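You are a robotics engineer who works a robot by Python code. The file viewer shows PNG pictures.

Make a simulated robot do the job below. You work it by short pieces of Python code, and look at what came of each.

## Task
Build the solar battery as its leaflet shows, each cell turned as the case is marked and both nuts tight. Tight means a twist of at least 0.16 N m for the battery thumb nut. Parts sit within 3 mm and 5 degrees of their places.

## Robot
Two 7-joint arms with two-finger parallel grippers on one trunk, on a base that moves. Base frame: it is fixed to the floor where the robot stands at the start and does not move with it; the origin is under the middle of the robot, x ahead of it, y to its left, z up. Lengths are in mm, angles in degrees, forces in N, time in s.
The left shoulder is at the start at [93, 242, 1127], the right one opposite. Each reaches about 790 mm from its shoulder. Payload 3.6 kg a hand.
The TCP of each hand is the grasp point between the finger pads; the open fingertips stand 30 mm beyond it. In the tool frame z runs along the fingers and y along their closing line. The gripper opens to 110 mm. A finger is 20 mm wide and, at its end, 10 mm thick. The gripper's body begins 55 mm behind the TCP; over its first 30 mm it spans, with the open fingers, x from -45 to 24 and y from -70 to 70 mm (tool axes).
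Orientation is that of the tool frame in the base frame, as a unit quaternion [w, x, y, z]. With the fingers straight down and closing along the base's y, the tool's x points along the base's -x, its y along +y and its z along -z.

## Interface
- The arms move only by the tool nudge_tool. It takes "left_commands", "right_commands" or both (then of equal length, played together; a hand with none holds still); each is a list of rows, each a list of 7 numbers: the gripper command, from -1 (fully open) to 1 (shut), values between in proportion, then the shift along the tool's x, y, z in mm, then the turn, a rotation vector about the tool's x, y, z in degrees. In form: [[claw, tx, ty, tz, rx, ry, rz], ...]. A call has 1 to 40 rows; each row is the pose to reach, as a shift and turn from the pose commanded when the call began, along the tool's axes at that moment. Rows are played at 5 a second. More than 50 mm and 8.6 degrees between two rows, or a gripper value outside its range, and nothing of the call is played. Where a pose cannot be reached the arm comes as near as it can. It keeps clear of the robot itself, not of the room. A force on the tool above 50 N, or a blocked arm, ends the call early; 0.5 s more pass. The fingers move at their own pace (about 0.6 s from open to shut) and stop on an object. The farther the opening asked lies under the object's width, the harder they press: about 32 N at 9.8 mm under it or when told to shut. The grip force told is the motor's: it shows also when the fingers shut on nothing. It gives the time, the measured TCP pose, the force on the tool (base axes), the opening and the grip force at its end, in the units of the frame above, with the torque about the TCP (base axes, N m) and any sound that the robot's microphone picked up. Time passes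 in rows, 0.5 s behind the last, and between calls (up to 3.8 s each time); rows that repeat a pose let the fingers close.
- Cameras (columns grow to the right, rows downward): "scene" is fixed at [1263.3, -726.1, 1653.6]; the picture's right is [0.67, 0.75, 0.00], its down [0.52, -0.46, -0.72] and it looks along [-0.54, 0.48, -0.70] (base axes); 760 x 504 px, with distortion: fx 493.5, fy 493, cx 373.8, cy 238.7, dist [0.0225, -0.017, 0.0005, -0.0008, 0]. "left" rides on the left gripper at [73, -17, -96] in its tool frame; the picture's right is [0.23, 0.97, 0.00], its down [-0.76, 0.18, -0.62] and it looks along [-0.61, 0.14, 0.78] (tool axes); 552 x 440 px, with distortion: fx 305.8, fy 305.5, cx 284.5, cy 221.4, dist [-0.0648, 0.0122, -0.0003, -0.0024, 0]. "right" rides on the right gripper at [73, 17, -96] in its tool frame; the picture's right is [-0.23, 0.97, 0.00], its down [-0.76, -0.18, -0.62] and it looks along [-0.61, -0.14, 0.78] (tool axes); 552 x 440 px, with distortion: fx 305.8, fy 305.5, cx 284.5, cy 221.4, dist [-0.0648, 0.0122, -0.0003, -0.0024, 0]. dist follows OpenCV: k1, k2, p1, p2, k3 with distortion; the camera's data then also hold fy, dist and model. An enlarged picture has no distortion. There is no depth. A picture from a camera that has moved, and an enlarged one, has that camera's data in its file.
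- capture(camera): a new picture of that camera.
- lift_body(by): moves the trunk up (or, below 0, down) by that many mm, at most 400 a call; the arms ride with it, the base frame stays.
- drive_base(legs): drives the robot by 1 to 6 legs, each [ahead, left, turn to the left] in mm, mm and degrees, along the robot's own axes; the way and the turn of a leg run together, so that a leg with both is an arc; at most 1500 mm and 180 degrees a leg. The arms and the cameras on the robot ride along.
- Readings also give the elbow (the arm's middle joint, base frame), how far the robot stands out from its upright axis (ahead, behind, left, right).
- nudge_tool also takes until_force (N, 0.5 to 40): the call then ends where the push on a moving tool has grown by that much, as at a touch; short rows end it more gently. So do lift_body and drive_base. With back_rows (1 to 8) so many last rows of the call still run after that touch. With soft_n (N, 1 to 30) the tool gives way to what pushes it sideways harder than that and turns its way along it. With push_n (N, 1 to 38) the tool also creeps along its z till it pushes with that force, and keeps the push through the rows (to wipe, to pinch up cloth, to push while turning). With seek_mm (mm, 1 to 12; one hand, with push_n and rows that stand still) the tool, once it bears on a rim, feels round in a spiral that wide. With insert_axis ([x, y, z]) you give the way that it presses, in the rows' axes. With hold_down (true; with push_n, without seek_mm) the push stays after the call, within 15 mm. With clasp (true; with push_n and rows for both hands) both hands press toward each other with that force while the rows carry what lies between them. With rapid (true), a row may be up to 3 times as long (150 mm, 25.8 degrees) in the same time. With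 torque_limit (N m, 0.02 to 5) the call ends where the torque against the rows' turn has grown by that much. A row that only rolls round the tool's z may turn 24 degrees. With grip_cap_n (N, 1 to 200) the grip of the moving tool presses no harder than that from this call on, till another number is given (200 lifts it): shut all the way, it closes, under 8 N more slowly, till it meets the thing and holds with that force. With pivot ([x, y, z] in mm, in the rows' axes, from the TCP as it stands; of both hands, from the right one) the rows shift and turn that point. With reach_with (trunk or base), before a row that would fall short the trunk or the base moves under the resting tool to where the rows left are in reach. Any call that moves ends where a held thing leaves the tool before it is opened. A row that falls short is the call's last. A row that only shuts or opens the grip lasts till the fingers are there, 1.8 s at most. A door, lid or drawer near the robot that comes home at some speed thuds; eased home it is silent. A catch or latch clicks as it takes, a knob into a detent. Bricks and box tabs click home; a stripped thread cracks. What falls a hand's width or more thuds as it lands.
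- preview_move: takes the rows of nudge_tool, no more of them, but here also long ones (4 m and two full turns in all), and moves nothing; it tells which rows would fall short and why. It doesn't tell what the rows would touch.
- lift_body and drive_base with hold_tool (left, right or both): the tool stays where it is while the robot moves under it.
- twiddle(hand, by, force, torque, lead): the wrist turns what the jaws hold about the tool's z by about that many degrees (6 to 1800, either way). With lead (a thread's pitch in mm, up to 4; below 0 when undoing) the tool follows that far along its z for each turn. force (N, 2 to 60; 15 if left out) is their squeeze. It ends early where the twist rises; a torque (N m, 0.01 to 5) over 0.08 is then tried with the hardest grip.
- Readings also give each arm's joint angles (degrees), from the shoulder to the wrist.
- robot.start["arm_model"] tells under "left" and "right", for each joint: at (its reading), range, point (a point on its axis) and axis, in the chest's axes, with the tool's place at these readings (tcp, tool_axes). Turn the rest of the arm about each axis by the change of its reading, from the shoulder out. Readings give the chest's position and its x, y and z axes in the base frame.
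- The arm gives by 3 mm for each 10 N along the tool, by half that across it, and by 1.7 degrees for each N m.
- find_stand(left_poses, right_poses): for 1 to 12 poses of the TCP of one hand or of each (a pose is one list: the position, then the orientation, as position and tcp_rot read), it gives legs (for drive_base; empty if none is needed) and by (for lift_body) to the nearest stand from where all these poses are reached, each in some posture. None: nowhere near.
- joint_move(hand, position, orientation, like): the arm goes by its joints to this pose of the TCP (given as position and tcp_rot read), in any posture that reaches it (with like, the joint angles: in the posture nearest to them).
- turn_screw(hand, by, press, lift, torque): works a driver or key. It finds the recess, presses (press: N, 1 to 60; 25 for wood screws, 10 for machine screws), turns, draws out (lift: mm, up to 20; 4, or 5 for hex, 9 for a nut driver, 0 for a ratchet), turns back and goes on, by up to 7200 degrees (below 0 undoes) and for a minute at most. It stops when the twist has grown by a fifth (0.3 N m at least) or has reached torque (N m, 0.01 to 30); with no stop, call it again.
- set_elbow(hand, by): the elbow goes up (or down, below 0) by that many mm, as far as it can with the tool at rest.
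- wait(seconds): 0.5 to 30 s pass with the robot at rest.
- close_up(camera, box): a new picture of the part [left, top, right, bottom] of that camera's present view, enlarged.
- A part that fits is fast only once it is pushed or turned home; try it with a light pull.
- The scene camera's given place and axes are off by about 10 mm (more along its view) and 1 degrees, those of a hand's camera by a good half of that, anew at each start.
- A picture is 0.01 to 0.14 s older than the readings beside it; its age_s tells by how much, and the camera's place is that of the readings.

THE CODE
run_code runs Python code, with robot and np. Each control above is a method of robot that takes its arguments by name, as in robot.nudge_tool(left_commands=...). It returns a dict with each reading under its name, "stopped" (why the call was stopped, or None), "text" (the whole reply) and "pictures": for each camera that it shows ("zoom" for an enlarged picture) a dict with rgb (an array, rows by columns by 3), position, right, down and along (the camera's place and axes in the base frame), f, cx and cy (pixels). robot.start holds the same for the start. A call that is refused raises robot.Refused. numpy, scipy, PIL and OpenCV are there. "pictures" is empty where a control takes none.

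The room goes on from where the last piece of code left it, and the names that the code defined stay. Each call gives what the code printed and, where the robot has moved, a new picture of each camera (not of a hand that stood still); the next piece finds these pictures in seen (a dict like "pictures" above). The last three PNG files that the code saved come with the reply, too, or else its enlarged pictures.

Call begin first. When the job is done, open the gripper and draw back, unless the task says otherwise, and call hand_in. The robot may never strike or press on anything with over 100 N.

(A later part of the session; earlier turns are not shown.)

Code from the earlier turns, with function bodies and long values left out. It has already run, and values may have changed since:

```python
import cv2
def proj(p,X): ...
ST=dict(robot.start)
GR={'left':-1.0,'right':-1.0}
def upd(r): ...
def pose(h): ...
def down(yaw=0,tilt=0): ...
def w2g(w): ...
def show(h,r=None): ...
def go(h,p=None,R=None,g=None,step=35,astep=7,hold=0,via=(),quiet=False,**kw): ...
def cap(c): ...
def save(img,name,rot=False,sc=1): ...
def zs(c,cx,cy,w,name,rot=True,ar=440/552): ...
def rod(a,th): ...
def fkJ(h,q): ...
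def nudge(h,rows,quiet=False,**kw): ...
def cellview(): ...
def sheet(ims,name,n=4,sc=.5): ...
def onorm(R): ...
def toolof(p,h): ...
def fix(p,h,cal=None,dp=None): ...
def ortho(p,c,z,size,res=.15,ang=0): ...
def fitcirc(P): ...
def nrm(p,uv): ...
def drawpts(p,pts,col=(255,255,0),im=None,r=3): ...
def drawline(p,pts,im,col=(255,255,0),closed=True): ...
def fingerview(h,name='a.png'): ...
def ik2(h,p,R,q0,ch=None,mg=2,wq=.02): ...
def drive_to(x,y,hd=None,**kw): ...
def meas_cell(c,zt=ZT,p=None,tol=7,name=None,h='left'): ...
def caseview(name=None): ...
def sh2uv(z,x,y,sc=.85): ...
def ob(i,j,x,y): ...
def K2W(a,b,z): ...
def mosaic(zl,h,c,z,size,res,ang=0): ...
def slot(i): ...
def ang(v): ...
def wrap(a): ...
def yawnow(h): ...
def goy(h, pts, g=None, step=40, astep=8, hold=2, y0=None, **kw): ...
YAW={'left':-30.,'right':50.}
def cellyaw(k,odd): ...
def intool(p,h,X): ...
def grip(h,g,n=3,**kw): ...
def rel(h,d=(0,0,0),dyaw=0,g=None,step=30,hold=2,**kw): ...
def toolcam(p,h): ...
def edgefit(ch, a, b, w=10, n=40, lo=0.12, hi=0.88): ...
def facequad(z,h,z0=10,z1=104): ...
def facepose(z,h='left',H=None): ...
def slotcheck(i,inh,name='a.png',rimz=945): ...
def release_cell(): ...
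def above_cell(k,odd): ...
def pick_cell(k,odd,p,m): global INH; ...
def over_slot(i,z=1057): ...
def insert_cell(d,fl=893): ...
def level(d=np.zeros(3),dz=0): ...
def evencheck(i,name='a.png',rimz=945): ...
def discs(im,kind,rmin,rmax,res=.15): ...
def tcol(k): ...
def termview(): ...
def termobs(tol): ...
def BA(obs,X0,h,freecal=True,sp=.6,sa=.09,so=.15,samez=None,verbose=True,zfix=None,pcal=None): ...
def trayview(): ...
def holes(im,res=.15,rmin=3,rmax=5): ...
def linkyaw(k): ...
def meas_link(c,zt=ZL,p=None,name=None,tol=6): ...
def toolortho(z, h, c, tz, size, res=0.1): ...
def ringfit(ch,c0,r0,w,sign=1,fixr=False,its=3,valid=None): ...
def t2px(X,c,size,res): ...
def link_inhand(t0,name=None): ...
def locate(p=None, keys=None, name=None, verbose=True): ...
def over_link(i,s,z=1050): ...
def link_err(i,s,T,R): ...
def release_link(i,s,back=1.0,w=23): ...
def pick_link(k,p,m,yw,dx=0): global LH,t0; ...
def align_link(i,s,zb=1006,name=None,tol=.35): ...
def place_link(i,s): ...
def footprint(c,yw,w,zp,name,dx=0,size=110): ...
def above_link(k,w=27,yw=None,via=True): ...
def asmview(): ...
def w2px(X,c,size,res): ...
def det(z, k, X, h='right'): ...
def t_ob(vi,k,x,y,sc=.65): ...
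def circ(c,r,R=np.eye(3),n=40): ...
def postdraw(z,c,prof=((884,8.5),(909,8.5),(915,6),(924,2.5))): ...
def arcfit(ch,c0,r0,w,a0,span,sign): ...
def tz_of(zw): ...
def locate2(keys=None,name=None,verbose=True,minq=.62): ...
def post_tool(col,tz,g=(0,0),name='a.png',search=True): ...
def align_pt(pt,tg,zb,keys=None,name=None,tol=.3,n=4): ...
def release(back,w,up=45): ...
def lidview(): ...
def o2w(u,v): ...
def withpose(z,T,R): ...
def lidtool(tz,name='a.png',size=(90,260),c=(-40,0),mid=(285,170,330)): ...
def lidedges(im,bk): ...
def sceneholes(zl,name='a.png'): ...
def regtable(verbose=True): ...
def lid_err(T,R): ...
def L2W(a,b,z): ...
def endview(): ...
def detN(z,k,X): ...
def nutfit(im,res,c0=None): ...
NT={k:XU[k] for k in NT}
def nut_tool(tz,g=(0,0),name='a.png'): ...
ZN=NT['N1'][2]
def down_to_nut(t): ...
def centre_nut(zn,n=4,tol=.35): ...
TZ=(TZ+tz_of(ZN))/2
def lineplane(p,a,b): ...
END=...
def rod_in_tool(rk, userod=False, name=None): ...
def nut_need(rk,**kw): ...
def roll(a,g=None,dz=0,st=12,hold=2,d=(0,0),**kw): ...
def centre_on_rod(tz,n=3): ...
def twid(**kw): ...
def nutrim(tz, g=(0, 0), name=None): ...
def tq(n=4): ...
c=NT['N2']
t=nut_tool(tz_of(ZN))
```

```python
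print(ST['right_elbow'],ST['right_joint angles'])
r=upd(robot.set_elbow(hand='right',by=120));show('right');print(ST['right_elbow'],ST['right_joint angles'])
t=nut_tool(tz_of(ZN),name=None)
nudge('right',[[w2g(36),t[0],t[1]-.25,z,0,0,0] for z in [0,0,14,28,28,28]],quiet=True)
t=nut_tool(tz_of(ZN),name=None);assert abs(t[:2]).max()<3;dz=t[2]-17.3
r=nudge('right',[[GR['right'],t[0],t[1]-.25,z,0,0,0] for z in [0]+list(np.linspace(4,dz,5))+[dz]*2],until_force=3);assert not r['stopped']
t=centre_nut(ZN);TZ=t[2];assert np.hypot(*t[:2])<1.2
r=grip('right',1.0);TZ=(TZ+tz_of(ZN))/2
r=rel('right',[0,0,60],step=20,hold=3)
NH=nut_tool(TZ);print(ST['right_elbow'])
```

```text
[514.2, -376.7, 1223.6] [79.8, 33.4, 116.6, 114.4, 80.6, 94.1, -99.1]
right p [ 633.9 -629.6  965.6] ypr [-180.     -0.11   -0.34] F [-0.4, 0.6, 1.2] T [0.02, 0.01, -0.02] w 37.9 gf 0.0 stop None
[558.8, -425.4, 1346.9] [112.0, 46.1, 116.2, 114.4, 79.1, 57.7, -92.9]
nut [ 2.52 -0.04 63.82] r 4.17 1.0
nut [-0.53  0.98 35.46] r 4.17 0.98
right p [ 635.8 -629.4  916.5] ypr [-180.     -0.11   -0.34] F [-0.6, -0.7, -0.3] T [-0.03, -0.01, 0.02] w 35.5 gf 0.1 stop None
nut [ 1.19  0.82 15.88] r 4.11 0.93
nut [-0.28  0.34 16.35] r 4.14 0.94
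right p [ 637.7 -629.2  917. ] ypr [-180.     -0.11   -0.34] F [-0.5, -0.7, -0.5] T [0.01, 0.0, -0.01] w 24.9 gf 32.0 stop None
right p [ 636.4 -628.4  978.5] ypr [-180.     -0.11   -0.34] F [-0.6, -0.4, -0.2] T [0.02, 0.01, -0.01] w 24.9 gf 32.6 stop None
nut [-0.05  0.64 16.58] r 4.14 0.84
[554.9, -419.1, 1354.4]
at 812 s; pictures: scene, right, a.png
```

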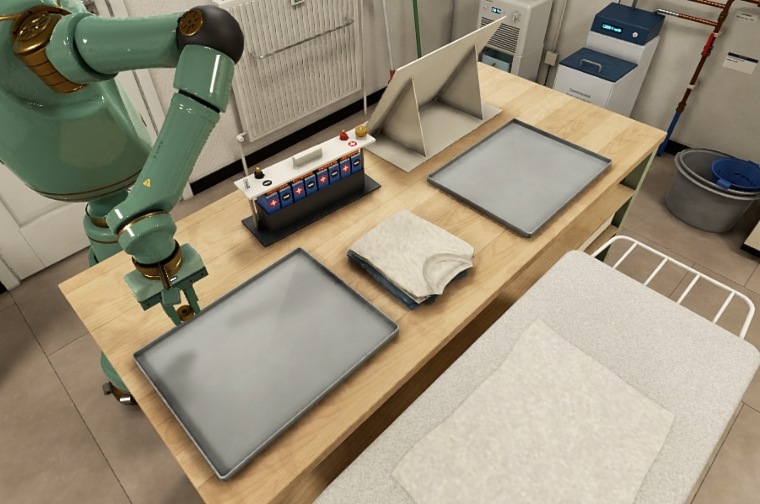

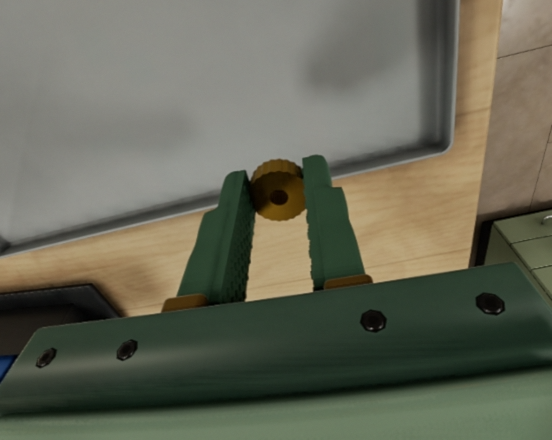

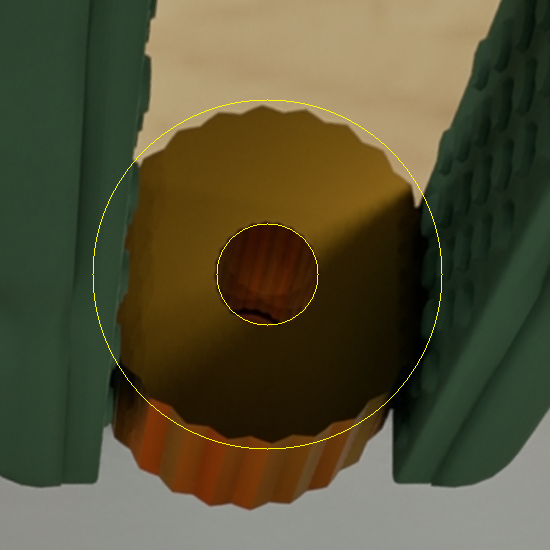

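```python
r=goy('right',[([636,-628,1060],None),([620,-460,1120],230)],hold=0)
r=drive_to(43,-740);show('right')
c=END['R2']['R2']
r=goy('right',[([560,-420,1120],268),([c[0],c[1],1115],268)],hold=3);print(ST['right_joint angles'],ST['right_elbow'])
d=nut_need('R2',userod=True,name='a.png')
for it in range(3):
    rel('right',[d[0],d[1],d[2]+3.5] if it==0 else [d[0]*.7,d[1]*.7,0],step=12,hold=3,quiet=True);d=nut_need('R2',name='b.png')
    if np.hypot(*d[:2])<.35: break
show('right')
```

```text
right p [ 619.7 -459.3 1118.6] ypr [-130.2    -0.2     0.16] F [0.0, -0.3, -0.5] T [0.0, 0.02, 0.03] w 24.9 gf 32.3 stop None
[44.9, -740.0, 81.4] None ['time_s: 816.1', 'left_gripper_width: 110.1', 'left_finger_force: 0.0', 'right_gripper_width: 24.9', 'right_finger_force: 31.9']
right p [ 618.9 -605.3 1117.9] ypr [-129.79   -0.35    0.47] F [-0.1, -0.4, -0.3] T [-0.07, -0.04, 0.01] w 24.9 gf 31.9 stop None
right p [ 468.8 -391.8 1116.6] ypr [-92.11   0.32  -0.33] F [0.0, 0.2, -0.9] T [-0.02, 0.02, 0.02] w 24.9 gf 31.4 stop None
[127.5, -23.6, 127.8, 112.7, 47.7, 70.4, -98.2] [226.8, -462.4, 1441.0]
  by R2 [ 2.35  2.68 83.33] 0.6
  by SM [ 1.68  2.44 83.33] 0.99
need [  1.59   1.95 -49.24]
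  by SM [ 0.36 -0.46 37.51] 0.97
need [-1.1   0.46 -3.42]
  by SM [-0.07  0.78 36.59] 0.96
need [ 0.13 -0.02 -2.51]
right p [ 471.3 -389.3 1069.3] ypr [-92.11   0.16  -0.33] F [0.4, 0.2, -0.7] T [0.02, 0.04, -0.02] w 24.9 gf 32.0 stop None
at 821 s; pictures: scene, right, left, a.png, b.png
```

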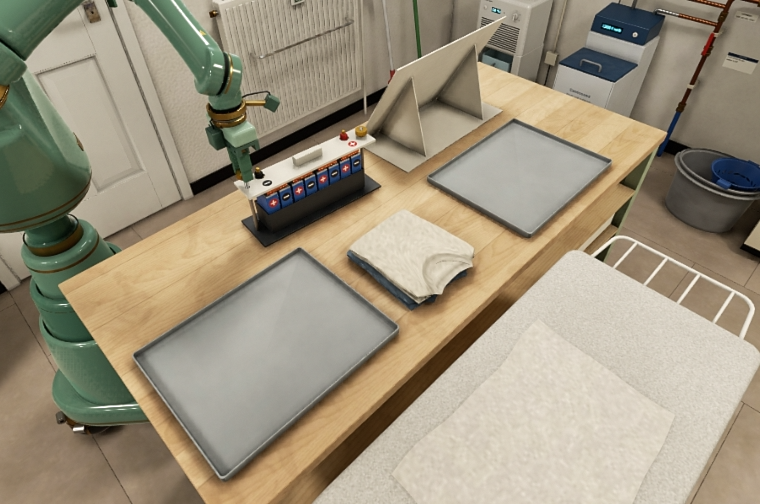

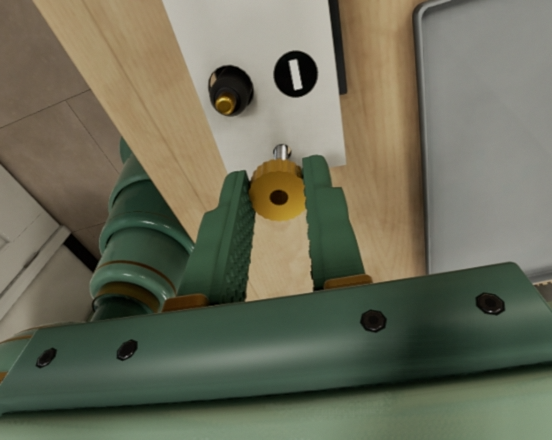

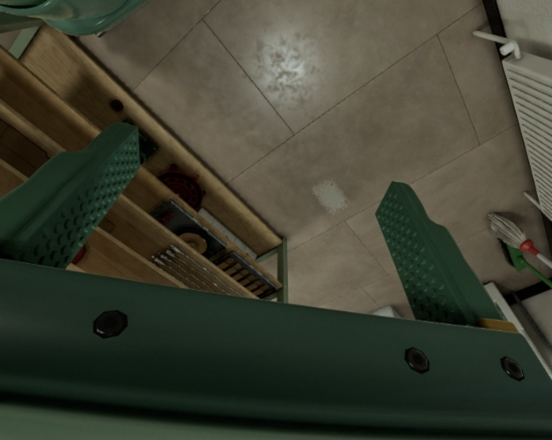

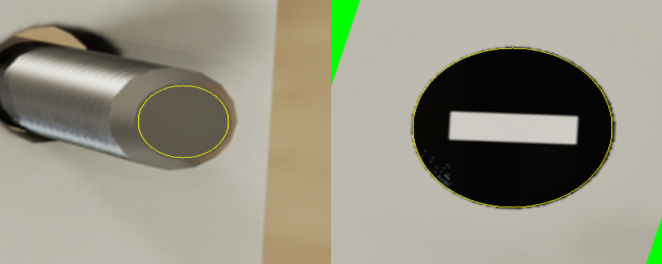

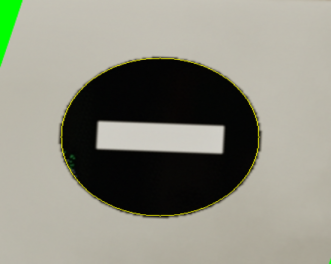

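```python
p0,R0=pose('right');dd=np.array([0,.3,0]);r=go('right',p0+dd+[0,0,-22],R0,via=[(p0+dd,R0)],step=.8,until_force=4)
d=nut_need('R2');assert d[2]>1.5
YAW['right']=268
r=roll(-40,push_n=3,st=4,hold=6);print(ST['right_joint angles'])
r=roll(100,push_n=4);print(ST['right_joint angles'])
r=roll(100,push_n=4);print(ST['right_joint angles'])
NH2=nut_tool(TZ);z=zs('scene',245,181,126,'b.png')
```

```text
right p [ 470.7 -390.4 1056.1] ypr [-92.11   0.32  -0.33] F [1.2, 2.5, -0.1] T [0.06, 0.04, -0.01] w 24.9 gf 32.5 stop stopped in row 20 (right hand): the force on the tool changed by as much as was asked; the commanded pose now lies on the row's line, as far along as the tool got
  >> stopped in row 20 (right hand): the force on the tool changed by as much as was asked; the commanded pose now lies on the row's line, as far along as the tool got
  by SM [-0.99  0.2  23.22] 0.98
need [-0.41 -0.99 10.86]
right p [ 470.8 -389.6 1051. ] ypr [-52.72   0.41   0.05] F [1.8, 2.5, 1.0] T [0.12, -0.06, -0.46] w 25.4 gf 31.7 stop None
[124.2, -16.9, 137.3, 111.3, 55.3, 55.9, -134.7]
right p [ 471.6 -389.5 1050.7] ypr [-151.76    0.28   -0.17] F [1.6, 2.1, 4.4] T [0.05, -0.06, 0.01] w 25.3 gf 32.3 stop None
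[114.8, -24.6, 125.1, 111.2, 60.8, 70.0, -43.9]
right p [ 471.9 -391.9 1051.1] ypr [107.66  -0.14  -0.19] F [1.6, -0.7, 4.7] T [-0.06, -0.06, 0.03] w 25.2 gf 32.2 stop None
[114.9, -24.5, 125.3, 111.3, 60.8, 69.8, 56.7]
nut [ 1.11  0.6  16.58] r 4.06 1.0
at 834 s; pictures: scene, right, a.png, b.png
```

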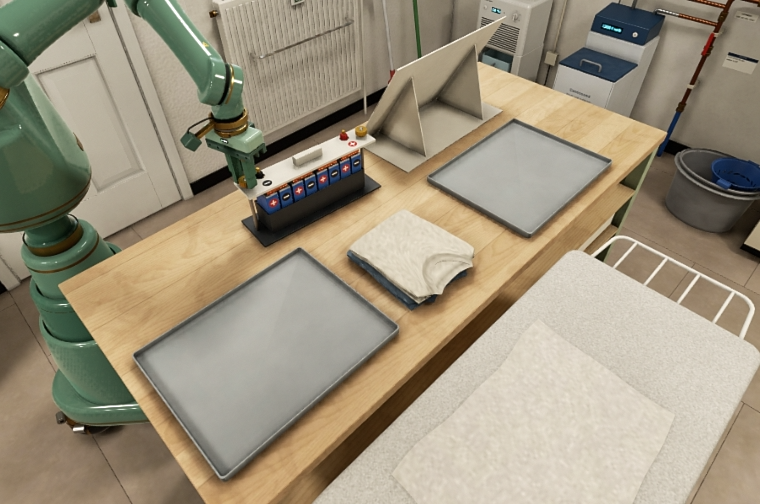

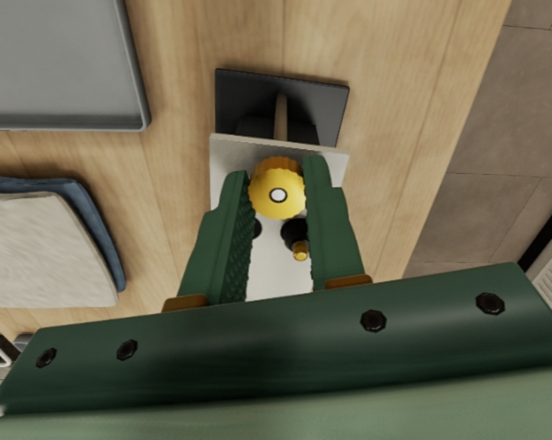

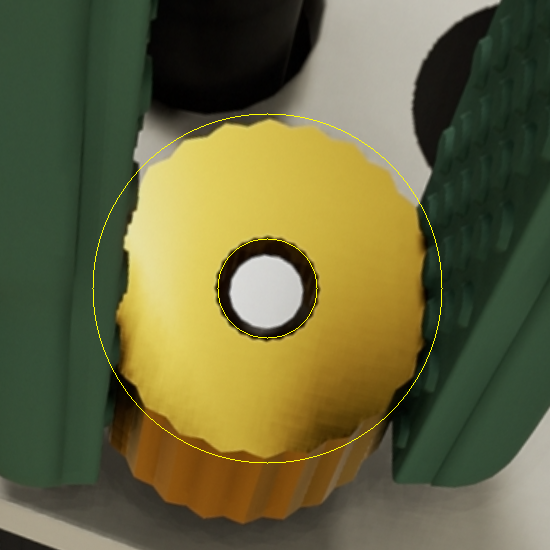

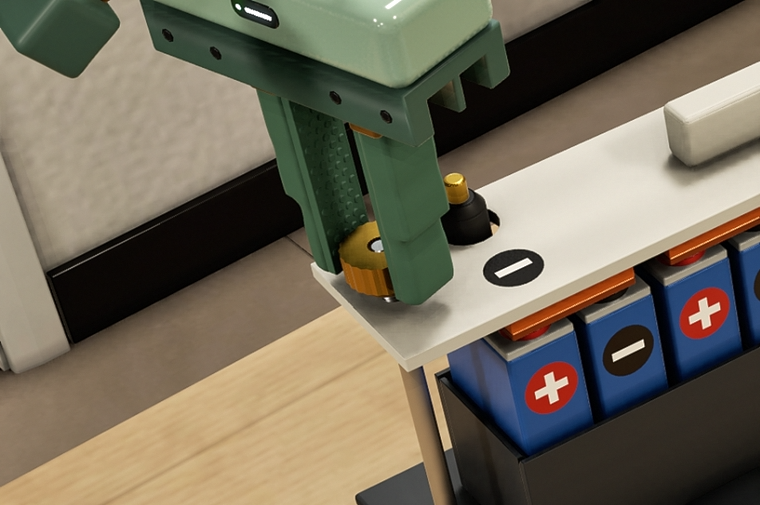

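```python
print(r['text'][-200:])
r=nudge('right',[[1,0,0,-1,0,0,0]]*2+[[w2g(34),0,0,-1,0,0,0]]*3)
r=roll(-45,st=15,hold=3)
t=nut_tool(TZ+.5,name=None)
if abs(t[:2]).max()<3 and np.hypot(t[0]-.3,t[1]-.35)>.5: nudge('right',[[GR['right'],(t[0]-.3)*.7,(t[1]-.35)*.7,0,0,0,0]]*3,quiet=True)
t=nut_tool(TZ+.5,name=None)
r=twid(by=720,force=15,torque=.24,lead=1.25)
print(nutrim(17,name='a.png'));z=zs('scene',245,181,126,'b.png')
```

```text
ding: [44.9, -739.9, 81.4]
stands out: [456.0, 299.0, 461.0, 434.0]
chest position: [45.9, -713.6, 1295.1]
chest axes: [[0.1447, 0.9871, -0.0681], [-0.9894, 0.1451, -0.0003], [0.0096, 0.0674, 0.9977]]
right p [ 471.5 -390.4 1049.4] ypr [107.98   0.     0.  ] F [0.8, 0.4, 0.0] T [0.0, 0.0, -0.01] w 34.3 gf 0.0 stop None
right p [ 471.3 -390.4 1049.7] ypr [153.04  -0.11   0.03] F [-0.4, -0.8, 0.0] T [0.01, -0.03, -0.01] w 34.3 gf 0.1 stop None
nut [ 1.67  0.61 17.08] r 4.07 1.0
nut [ 0.09  0.49 17.08] r 4.09 1.0
['time_s: 897.3', 'right_position: [473.4, -393.0, 1049.5]', 'right_tcp_rot: [-0.011, 0.09, 0.996, 0.009]', 'right_wrist_force: [-1.0, 1.2, 0.2]', 'right_mean force: [-0.42, 0.42, 0.37]', 'right_ft_torque: [-0.05, 0.02, 0.01]', 'right_gripper_width: 39.5', 'right_finger_force: 0.1', 'right_joint angles: [114.1, -23.5, 125.2, 111.3, 62.4, 70.7, 172.3]', 'right_elbow: [230.8, -435.3, 1382.8]', 'fingers rolled: 358.0', 'strokes: 10']
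right p [ 473.4 -393.  1049.5] ypr [-10.32   1.35   0.91] F [-1.0, 1.2, 0.2] T [-0.05, 0.02, 0.01] w 39.5 gf 0.1 stop None
[ 2.06  1.14 17.  ]
at 897 s; pictures: scene, right, a.png, b.png
```

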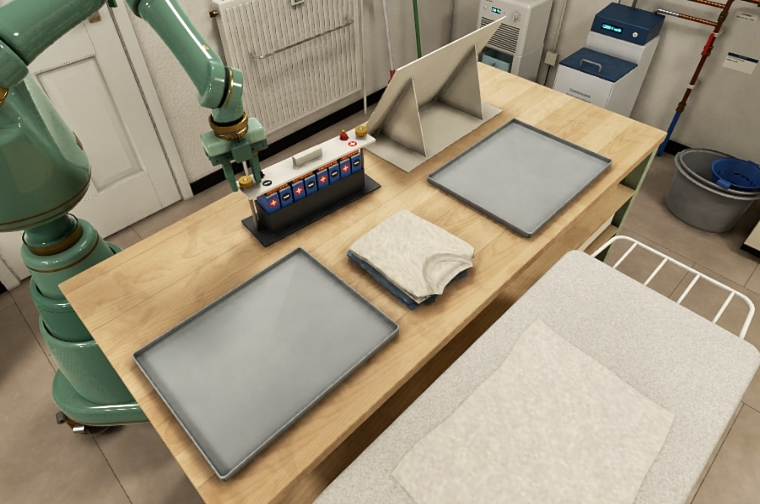

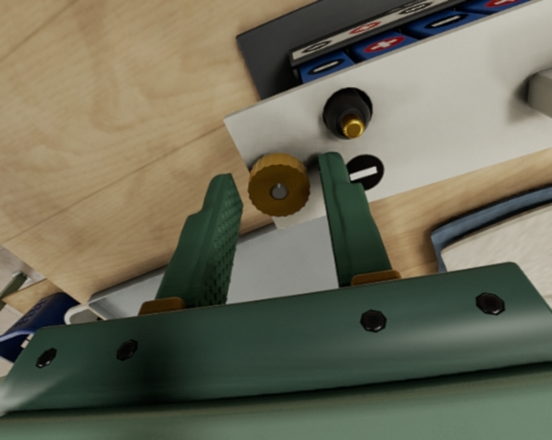

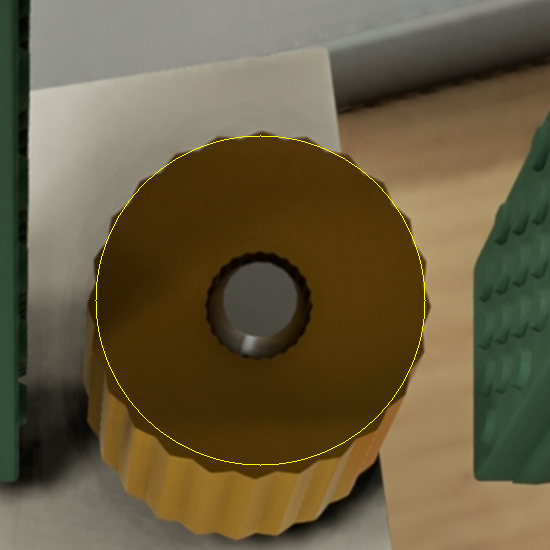

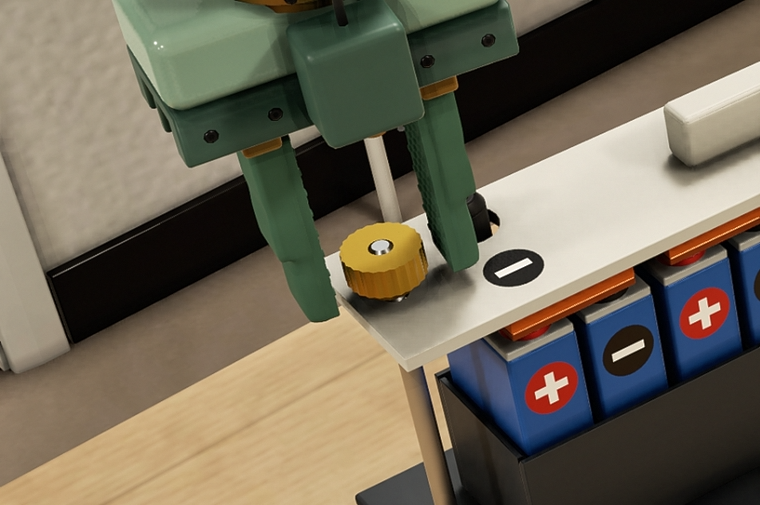

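```python
YAW['right']=-10
r=nudge('right',[[w2g(34),1.5,.7,0,0,0,0]]*3,quiet=True)
p0,R0=pose('right');piv=p0+R0@[0,0,22];r=go('right',piv+[0,0,22],down(-5),hold=3)
t=nutrim(16.5);print(t)
r=nudge('right',[[GR['right'],(t[0]-.3)*.8,(t[1]-.35)*.8,0,0,0,0]]*3,quiet=True);print(nutrim(16.5))
r=roll(-120,st=15,hold=2);t=nutrim(16.5);print(t)
r=nudge('right',[[GR['right'],(t[0]-.3)*.7,(t[1]-.35)*.7,0,0,0,0]]*3,quiet=True)
r=roll(-140,st=15,hold=2)
r=go('right',None,down(yawnow('right')),hold=2)
t=nutrim(16.5,name='a.png');print(t,ST['right_joint angles'])
```

```text
right p [ 471.  -389.7 1050.5] ypr [-5.16  0.    0.  ] F [0.8, 0.9, 0.7] T [0.0, 0.0, 0.04] w 33.4 gf 0.0 stop None
[ 0.77 -0.48 16.5 ]
[ 0.32  0.61 16.5 ]
right p [ 470.2 -390.3 1050.8] ypr [114.91   0.07  -0.32] F [0.1, 0.3, 0.1] T [0.04, -0.01, 0.02] w 33.4 gf 0.1 stop None
[ 1.25  0.01 16.5 ]
right p [ 471.2 -391.5 1050.1] ypr [-105.12   -0.26    0.52] F [-1.0, 0.2, 0.6] T [0.02, -0.03, 0.01] w 33.4 gf 0.0 stop None
right p [ 471.3 -391.1 1050.1] ypr [-105.11    0.12   -0.34] F [0.8, -0.1, -0.3] T [-0.01, 0.0, 0.0] w 33.4 gf 0.1 stop None
[ 1.56  1.23 16.5 ] [129.7, -8.6, 146.8, 110.9, 47.6, 43.6, -72.0]
at 906 s; pictures: scene, right, a.png
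```

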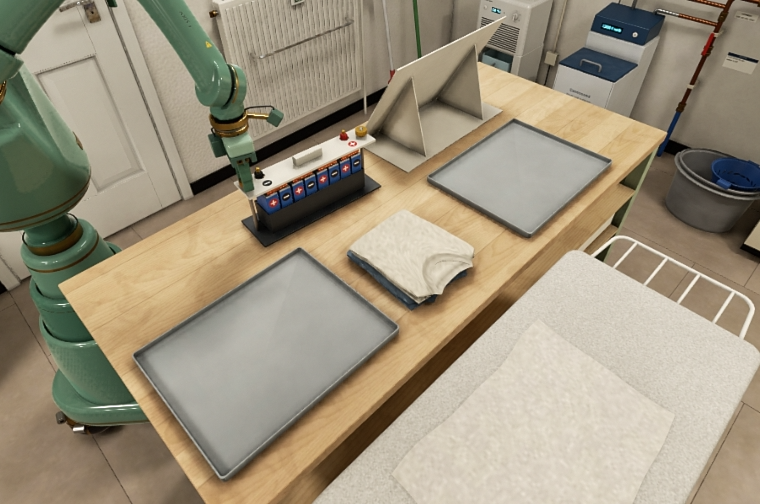

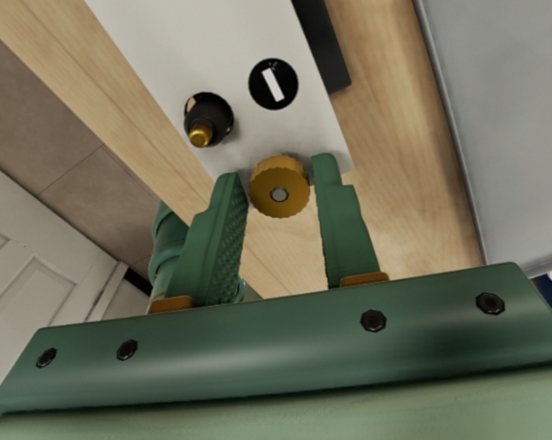

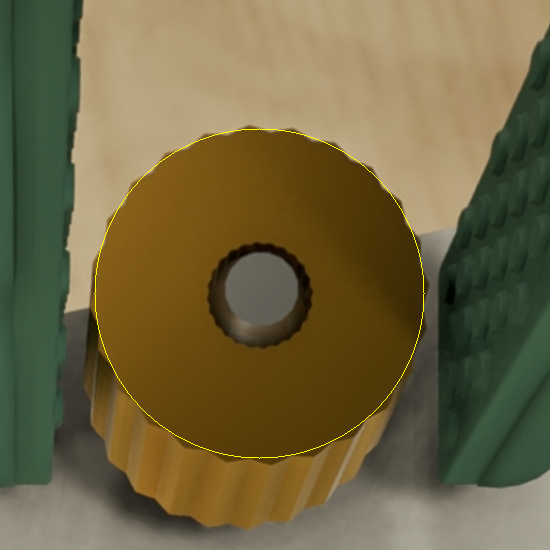

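```python
r=nudge('right',[[GR['right'],(t[0]-.5)*.7,(t[1]-.35)*.7,0,0,0,0]]*3,quiet=True);print(nutrim(16.5))
r=twid(by=700,force=15,torque=.24,lead=1.25)
print(nutrim(16.5,name='a.png'));z=zs('scene',245,181,126,'b.png')
```

```text
[ 1.3   0.99 16.5 ]
['time_s: 959.6', 'right_position: [472.7, -391.5, 1046.7]', 'right_tcp_rot: [-0.011, 0.087, 0.996, 0.005]', 'right_wrist_force: [-2.0, 1.5, 1.1]', 'right_ft_torque: [0.02, 0.07, 0.05]', 'right_gripper_width: 25.9', 'right_finger_force: 15.3', 'right_joint angles: [114.0, -23.5, 125.1, 110.8, 61.6, 71.2, 172.5]', 'right_elbow: [230.8, -432.7, 1382.8]', 'fingers rolled: 398.0', 'strokes: 9', 'stopped: the arm has no room for the strokes']
right p [ 472.7 -391.5 1046.7] ypr [-9.98  1.31  0.46] F [-2.0, 1.5, 1.1] T [0.02, 0.07, 0.05] w 25.9 gf 15.3 stop the arm has no room for the strokes
[ 1.51  0.26 16.5 ]
at 960 s; pictures: scene, right, a.png, b.png
```

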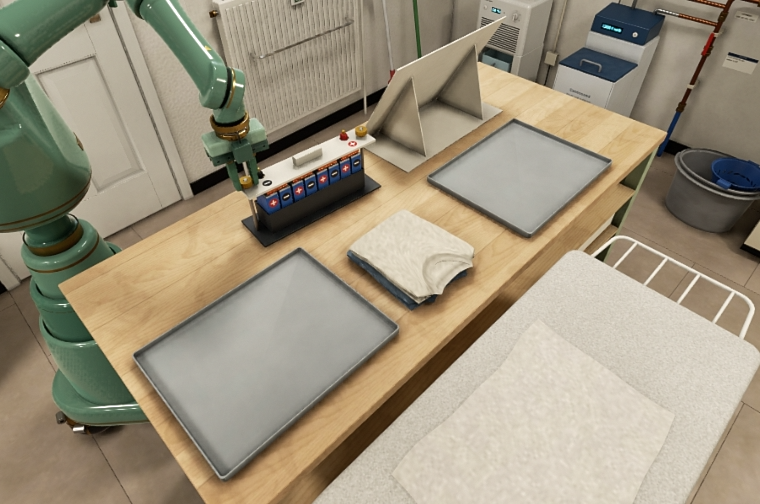

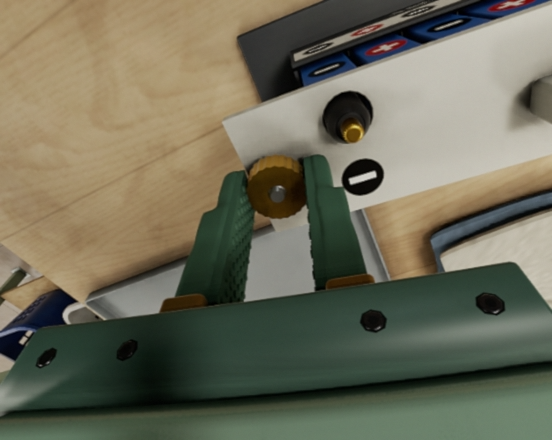

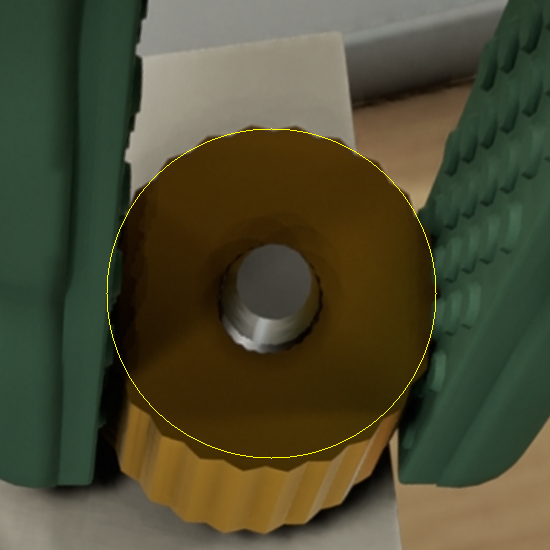

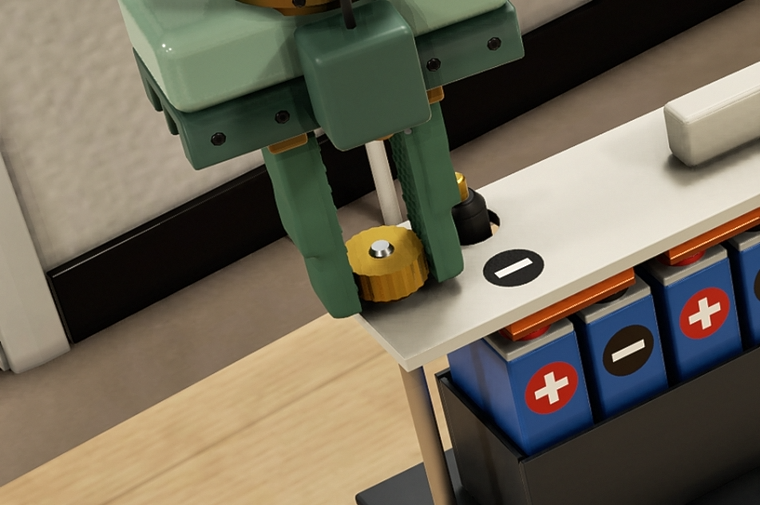

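```python
show('right'); print(GR,YAW)
```

```text
right p [ 472.7 -391.5 1046.7] ypr [-9.98  1.31  0.46] F [-2.0, 1.5, 1.1] T [0.02, 0.07, 0.05] w 25.9 gf 15.3 stop the arm has no room for the strokes
{'left': -1, 'right': 0.5290909090909091} {'left': -120, 'right': np.float64(254.88449468945947)}
at 960 s; pictures: none, as the robot has not moved
```

```python
YAW['right']=-10
nudge('right',[[w2g(34),0,0,0,0,0,0]]*3)
p0,R0=pose('right');piv=p0+R0@np.array([0,0,22.])
print(piv)
go('right',piv+np.array([0,0,22.5]),down(-5),hold=3)
YAW['right']=-5
print(ST['right_joint_angles'] if 'right_joint_angles' in ST else [k for k in ST])
print(nutrim(16.5,name='n2.png'))
```

```text
right p [ 473.6 -391.6 1046. ] ypr [-9.98  1.32  0.58] F [0.0, 0.4, -0.7] T [-0.02, -0.01, 0.01] w 34.0 gf 0.1 stop None
[ 473.14 -391.29 1024.01]
right p [ 472.9 -389.8 1047.8] ypr [-5.04 -0.35 -0.1 ] F [-0.3, -0.4, -0.7] T [-0.02, -0.05, 0.0] w 34.0 gf 0.1 stop None
['stopped', 'text', 'time_s', 'left_position', 'left_tcp_rot', 'left_wrist_force', 'left_ft_torque', 'left_gripper_width', 'left_finger_force', 'left_joint angles', 'left_elbow', 'right_position', 'right_tcp_rot', 'right_wrist_force', 'right_ft_torque', 'right_gripper_width', 'right_finger_force', 'right_joint angles', 'right_elbow', 'trunk travel left (down, up)', 'robot x, y, heading', 'stands out', 'chest position', 'chest axes', 'pictures', 'arm_model', "left joints allow a turn about the tool's z of", 'left hand out of reach, approached as far as the arm can', "right joints allow a turn about the tool's z of", 'left_mean force', 'right_mean force', 'stopped in row 7 (left hand)', 'stopped in row 6 (left hand)', 'stopped in row 16 (right hand)', 'stopped in row 14 (right hand)', 'stopped in row 15 (right hand)', 'stopped in row 13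 (right hand)', 'stopped in row 12 (right hand)', 'stopped in row 28 (right hand)', 'fingers rolled', 'strokes', 'stopped in row 8 (right hand)', 'stopped in row 11 (right hand)', 'stopped in row 20 (right hand)']
[ 1.96  0.56 16.5 ]
at 962 s; pictures: scene, right, n2.png
```

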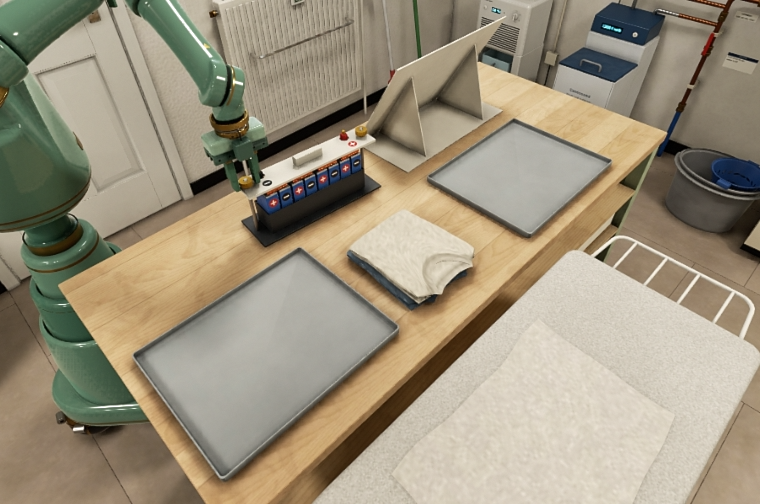

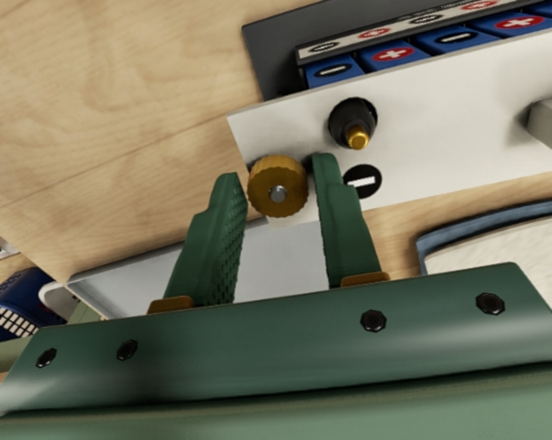

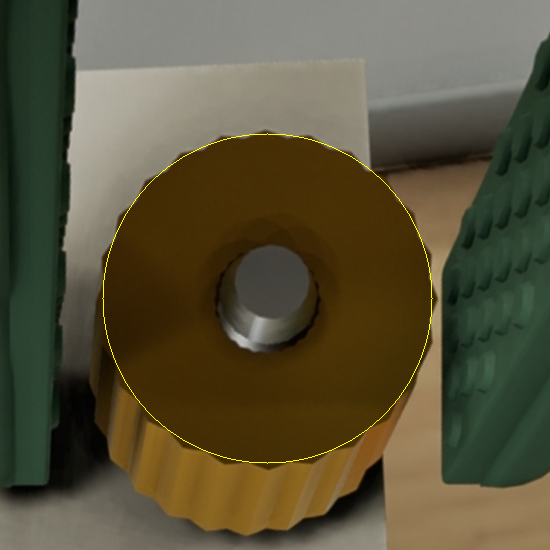

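```python
print(ST['right_joint angles'])
p,R=pose('right');c=p+R@np.array([1.0,0.3,0]);print(c)
goy('right',[((c[0],c[1],1047.5),85)],astep=8,hold=3)
print(ST['right_joint angles']);a=nutrim(17);p,R=pose('right');print(a,p+R@a)
goy('right',[((c[0],c[1],1047.5),175)],astep=8,hold=3)
print(ST['right_joint angles']);a=nutrim(17);p,R=pose('right');print(a,p+R@a)
goy('right',[((c[0],c[1],1047.5),255)],astep=8,hold=3)
print(ST['right_joint angles']);a=nutrim(17,name='n2.png');p,R=pose('right');print(a,p+R@a)
```

```text
[114.8, -24.0, 126.5, 110.9, 61.1, 67.9, 170.5]
[ 471.93 -389.41 1047.79]
right p [ 469.1 -390.9 1047.9] ypr [84.97  0.17  0.15] F [0.1, 0.0, -0.3] T [0.0, 0.0, 0.0] w 34.0 gf 0.0 stop None
[127.1, -12.6, 142.8, 110.8, 51.4, 48.9, 93.3]
[ 0.77 -0.77 17.  ] [ 469.75 -391.78 1030.9 ]
right p [ 472.5 -387.7 1046.3] ypr [174.73   0.13   0.22] F [-0.2, -0.2, 0.1] T [0.01, -0.02, -0.01] w 34.0 gf 0.1 stop None
[129.5, -8.3, 147.0, 110.0, 46.2, 43.4, 9.6]
[-1.68  2.8  17.  ] [ 470.6  -390.4  1029.31]
right p [ 473.6 -390.2 1048.4] ypr [-104.95    0.16   -0.02] F [0.0, -0.3, -0.5] T [0.02, 0.0, 0.0] w 34.0 gf 0.0 stop None
[129.8, -8.4, 146.7, 110.7, 47.0, 43.5, -71.9]
[ 1.  -1.3 17. ] [ 472.61 -388.85 1031.4 ]
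at 971 s; pictures: scene, right, n2.png
```

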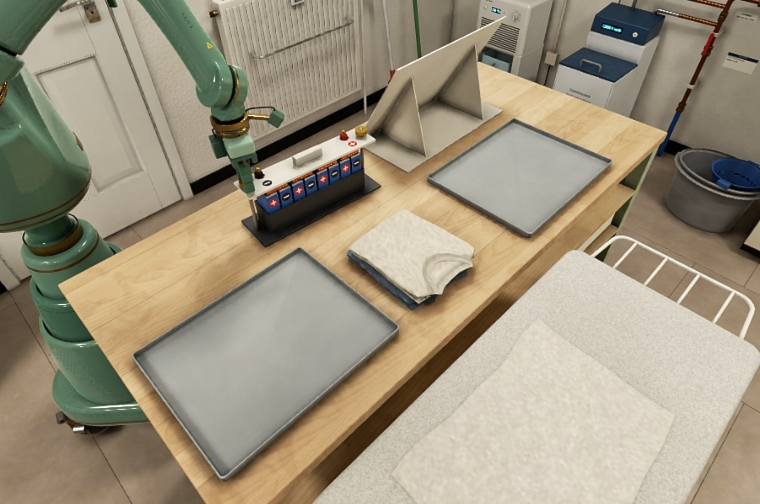

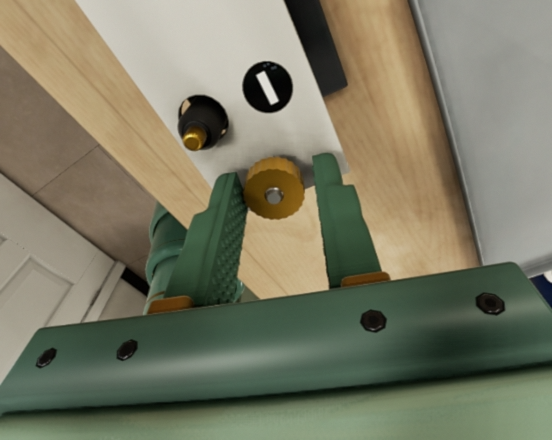

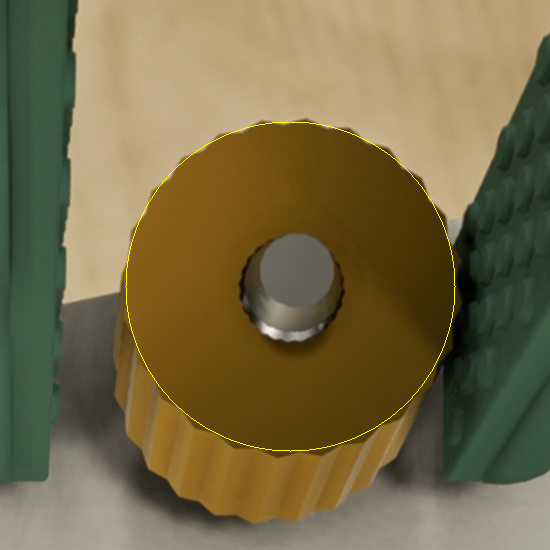

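```python
nudge('right',[[w2g(34),0.6,-1.6,0.8,0,0,0]]*3)
a=nutrim(16.5);print(a)
r=twid(by=180,force=15,torque=.24,lead=1.25)
print(ST['right_joint angles'])
a=nutrim(16.5,name='n2.png');print(a)
```

```text
right p [ 472.6 -389.4 1047.4] ypr [-104.95    0.16   -0.02] F [0.3, -0.2, 0.0] T [-0.03, 0.01, 0.03] w 34.0 gf 0.0 stop None
[ 0.36  0.47 16.5 ]
['time_s: 978.6', 'right_position: [471.1, -392.3, 1046.5]', 'right_tcp_rot: [0.002, -0.608, 0.794, 0.0]', 'right_wrist_force: [-0.4, 0.1, -0.4]', 'right_mean force: [0.33, -0.18, -0.22]', 'right_ft_torque: [-0.01, 0.0, -0.01]', 'right_gripper_width: 41.4', 'right_finger_force: 0.0', 'right_joint angles: [115.6, -23.6, 127.2, 111.3, 61.3, 67.3, 90.1]', 'right_elbow: [226.1, -434.5, 1389.0]', 'fingers rolled: 180.0', 'strokes: 2']
right p [ 471.1 -392.3 1046.5] ypr [74.89 -0.18 -0.14] F [-0.4, 0.1, -0.4] T [-0.01, 0.0, -0.01] w 41.4 gf 0.0 stop None
[115.6, -23.6, 127.2, 111.3, 61.3, 67.3, 90.1]
[ 0.13  0.95 16.5 ]
at 979 s; pictures: scene, right, n2.png
```

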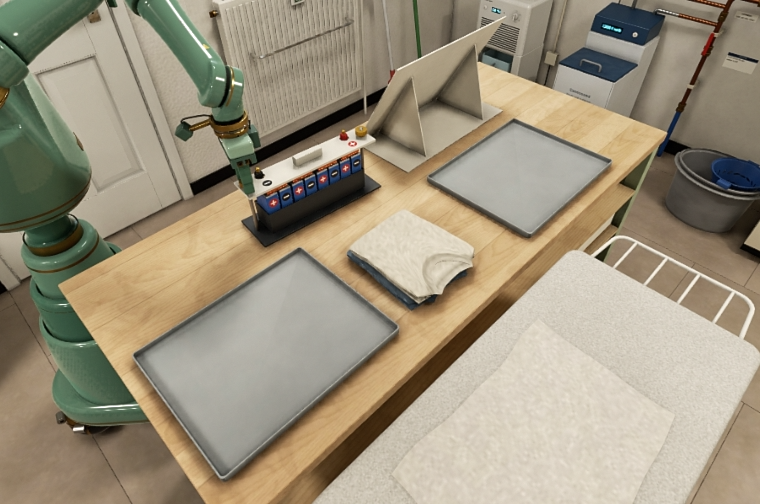

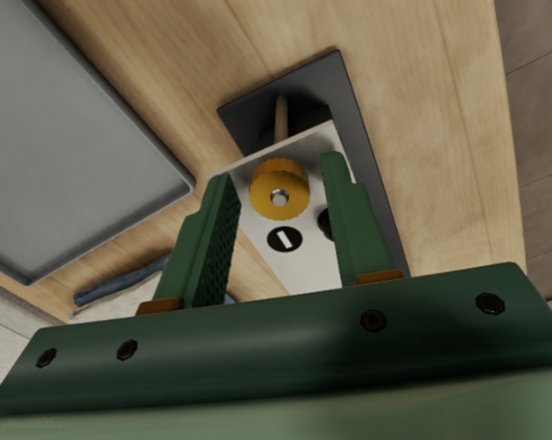

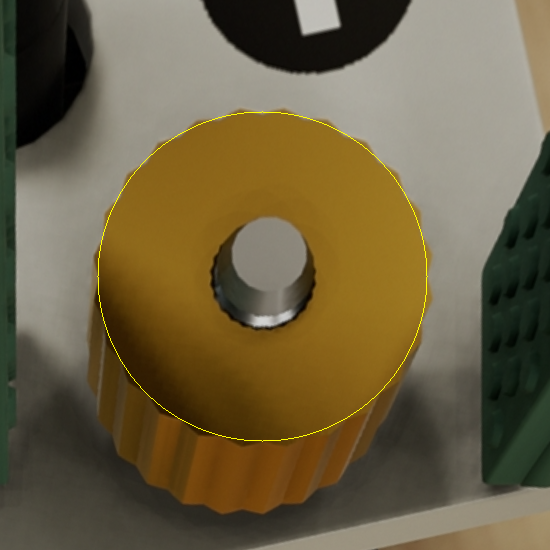

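```python
def back_and_centre(to=255,zt=1047.3):
    nudge('right',[[w2g(34),0,0,0,0,0,0]]*3,quiet=True)
    y=yawnow('right')%360
    YAW['right']=y
    roll(-(to-y),st=12,hold=3)
    for i in range(2):
        a=nutrim(TZ);p,R=pose('right');e=a[:2]-np.array([0.4,0.35]);dz=p[2]-zt
        print('nut',a,'dz',dz)
        if np.hypot(*e)<0.5 and abs(dz)<.6: break
        assert np.hypot(*e)<4
        nudge('right',[[w2g(34),e[0],e[1],dz,0,0,0]]*3)
TZ=16.8
back_and_centre()
r=twid(by=180,force=15,torque=.24,lead=1.25)
a=nutrim(16.5,name='n2.png');print(a)
```

```text
right p [ 471.2 -392.4 1046.3] ypr [-104.54    0.23   -0.11] F [0.7, -0.1, -0.7] T [-0.02, 0.01, 0.0] w 34.5 gf 0.0 stop None
nut [ 1.76  0.   16.8 ] dz -1.0
right p [ 471.9 -389.8 1046.6] ypr [-104.63    0.23   -0.11] F [-0.7, 0.4, 0.0] T [-0.02, -0.01, -0.01] w 34.5 gf 0.0 stop None
nut [ 0.72  0.66 16.8 ] dz -0.7000000000000455
right p [ 472.  -390.6 1047.9] ypr [-104.63    0.23   -0.11] F [-0.1, 0.5, 0.0] T [0.01, 0.0, -0.03] w 34.5 gf 0.1 stop None
['time_s: 992.2', 'right_position: [471.4, -390.1, 1049.0]', 'right_tcp_rot: [0.001, -0.609, 0.793, 0.001]', 'right_wrist_force: [0.1, -0.4, 0.0]', 'right_mean force: [0.09, -0.01, -0.41]', 'right_ft_torque: [-0.02, 0.0, 0.02]', 'right_gripper_width: 41.3', 'right_finger_force: 0.0', 'right_joint angles: [115.7, -23.5, 127.2, 111.1, 60.9, 67.5, 90.2]', 'right_elbow: [228.0, -437.3, 1387.6]', 'fingers rolled: 180.0', 'strokes: 2']
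right p [ 471.4 -390.1 1049. ] ypr [75.05 -0.16  0.02] F [0.1, -0.4, 0.0] T [-0.02, 0.0, 0.02] w 41.3 gf 0.0 stop None
[ 2.28  1.22 16.5 ]
at 992 s; pictures: scene, n2.png
```

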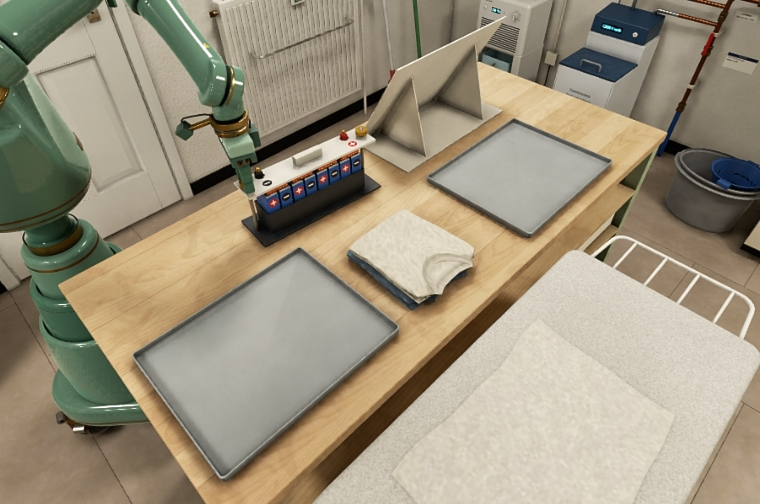

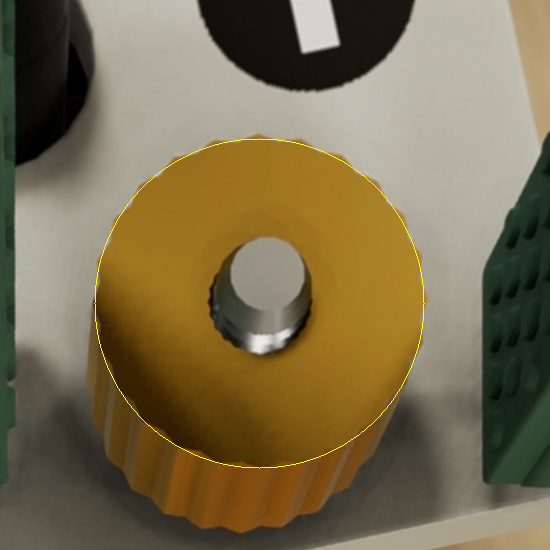

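```python
TZ=17.2
back_and_centre(zt=1047.0)
r=twid(by=180,force=15,torque=.24,lead=1.25)
print(r['text'][-500:])
a=nutrim(17.2,name='n2.png');print(a)
```

```text
right p [ 471.2 -389.9 1049.2] ypr [-104.95    0.41    0.03] F [0.0, -0.6, 0.3] T [0.01, -0.01, -0.02] w 33.5 gf 0.1 stop None
nut [ 2.1   0.68 17.2 ] dz 2.2000000000000455
right p [ 473.6 -389.8 1046.4] ypr [-105.11    0.41    0.03] F [0.3, -0.3, 0.2] T [0.01, -0.02, -0.02] w 33.5 gf 0.1 stop None
nut [-0.94 -0.27 17.2 ] dz -0.599999999999909
right p [ 471.4 -390.7 1046.8] ypr [-105.11    0.57    0.01] F [-0.3, -0.7, -0.2] T [0.04, 0.01, 0.01] w 33.5 gf 0.1 stop None
['time_s: 1012.2', 'right_position: [471.7, -391.5, 1045.7]', 'right_tcp_rot: [-0.002, 0.989, -0.151, -0.002]', 'right_wrist_force: [-0.2, 0.2, 0.1]', 'right_mean force: [-0.21, -0.31, 0.07]', 'right_ft_torque: [0.0, -0.03, 0.01]', 'right_gripper_width: 39.7', 'right_finger_force: 0.1', 'right_joint angles: [117.3, -21.8, 130.0, 110.9, 60.5, 64.2, 4.1]', 'right_elbow: [232.1, -438.8, 1398.7]', 'fingers rolled: 147.0', 'strokes: 3', 'stopped: the twist at the wrist rose to the torque asked for']
right p [ 471.7 -391.5 1045.7] ypr [162.64  -0.26  -0.19] F [-0.2, 0.2, 0.1] T [0.0, -0.03, 0.01] w 39.7 gf 0.1 stop the twist at the wrist rose to the torque asked for
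ht_gripper_width: 39.7
right_finger_force: 0.1
right_joint angles: [117.3, -21.8, 130.0, 110.9, 60.5, 64.2, 4.1]
right_elbow: [232.1, -438.8, 1398.7]
trunk travel left (down, up): [-411.0, 352.0]
robot x, y, heading: [44.9, -739.8, 81.4]
stands out: [465.0, 299.0, 460.0, 470.0]
chest position: [46.8, -713.7, 1296.7]
chest axes: [[0.1449, 0.9872, -0.067], [-0.9894, 0.1452, 0.0], [0.0097, 0.0663, 0.9978]]
fingers rolled: 147.0
strokes: 3
stopped: the twist at the wrist rose to the torque asked for
[ 0.44  0.4  17.2 ]
at 1012 s; pictures: scene, right, n2.png
```

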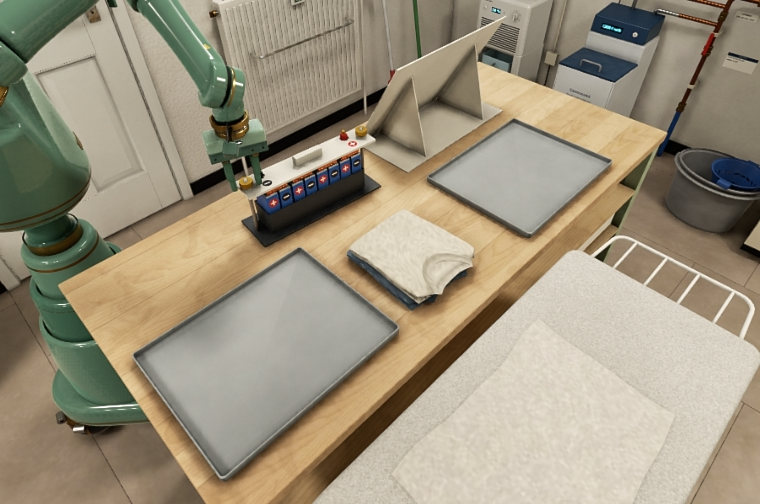

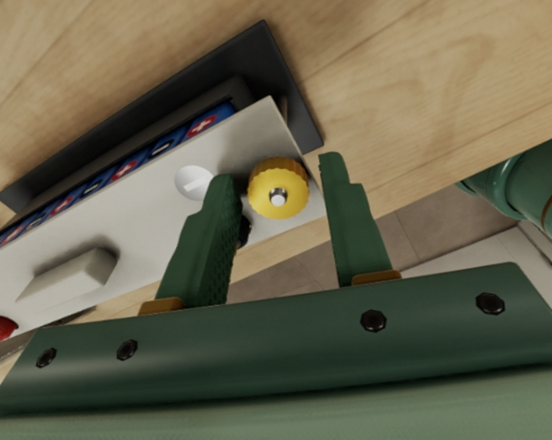

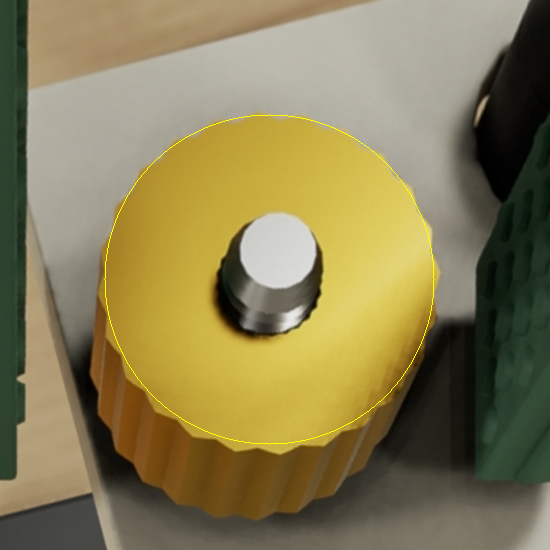

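```python
YAW['right']=yawnow('right')%360
nudge('right',[[w2g(31),0,0,-0.8,0,0,0]]*3)
t0=tq(6);print('free',t0)
nudge('right',[[1,0,0,0,0,0,0]]*6,grip_cap_n=30)
print('gripped',tq(6),yawnow('right'))
for i in range(8):
    nudge('right',[[1,0,0,0,0,0,0.25]]*3,quiet=True)
    t=tq(6);print(i,round(yawnow('right'),2),t,ST['right_wrist_force'])
    if t-t0>0.2: break
```

```text
right p [ 471.3 -390.1 1046.9] ypr [162.64  -0.26  -0.19] F [0.7, 0.5, -1.2] T [0.02, -0.03, -0.01] w 30.8 gf 0.0 stop None
free 0.005
right p [ 471.2 -390.2 1046.6] ypr [162.87  -0.15  -0.21] F [-1.3, -2.0, 0.2] T [-0.05, 0.03, 0.13] w 25.3 gf 31.8 stop None
gripped 0.14 162.86508975413005
0 162.87 0.138 [-1.1, -2.2, 0.0]
1 162.98 0.16 [-0.5, -1.9, -0.1]
2 162.51 0.297 [0.5, -1.7, 0.0]
at 1032 s; pictures: scene, right
```

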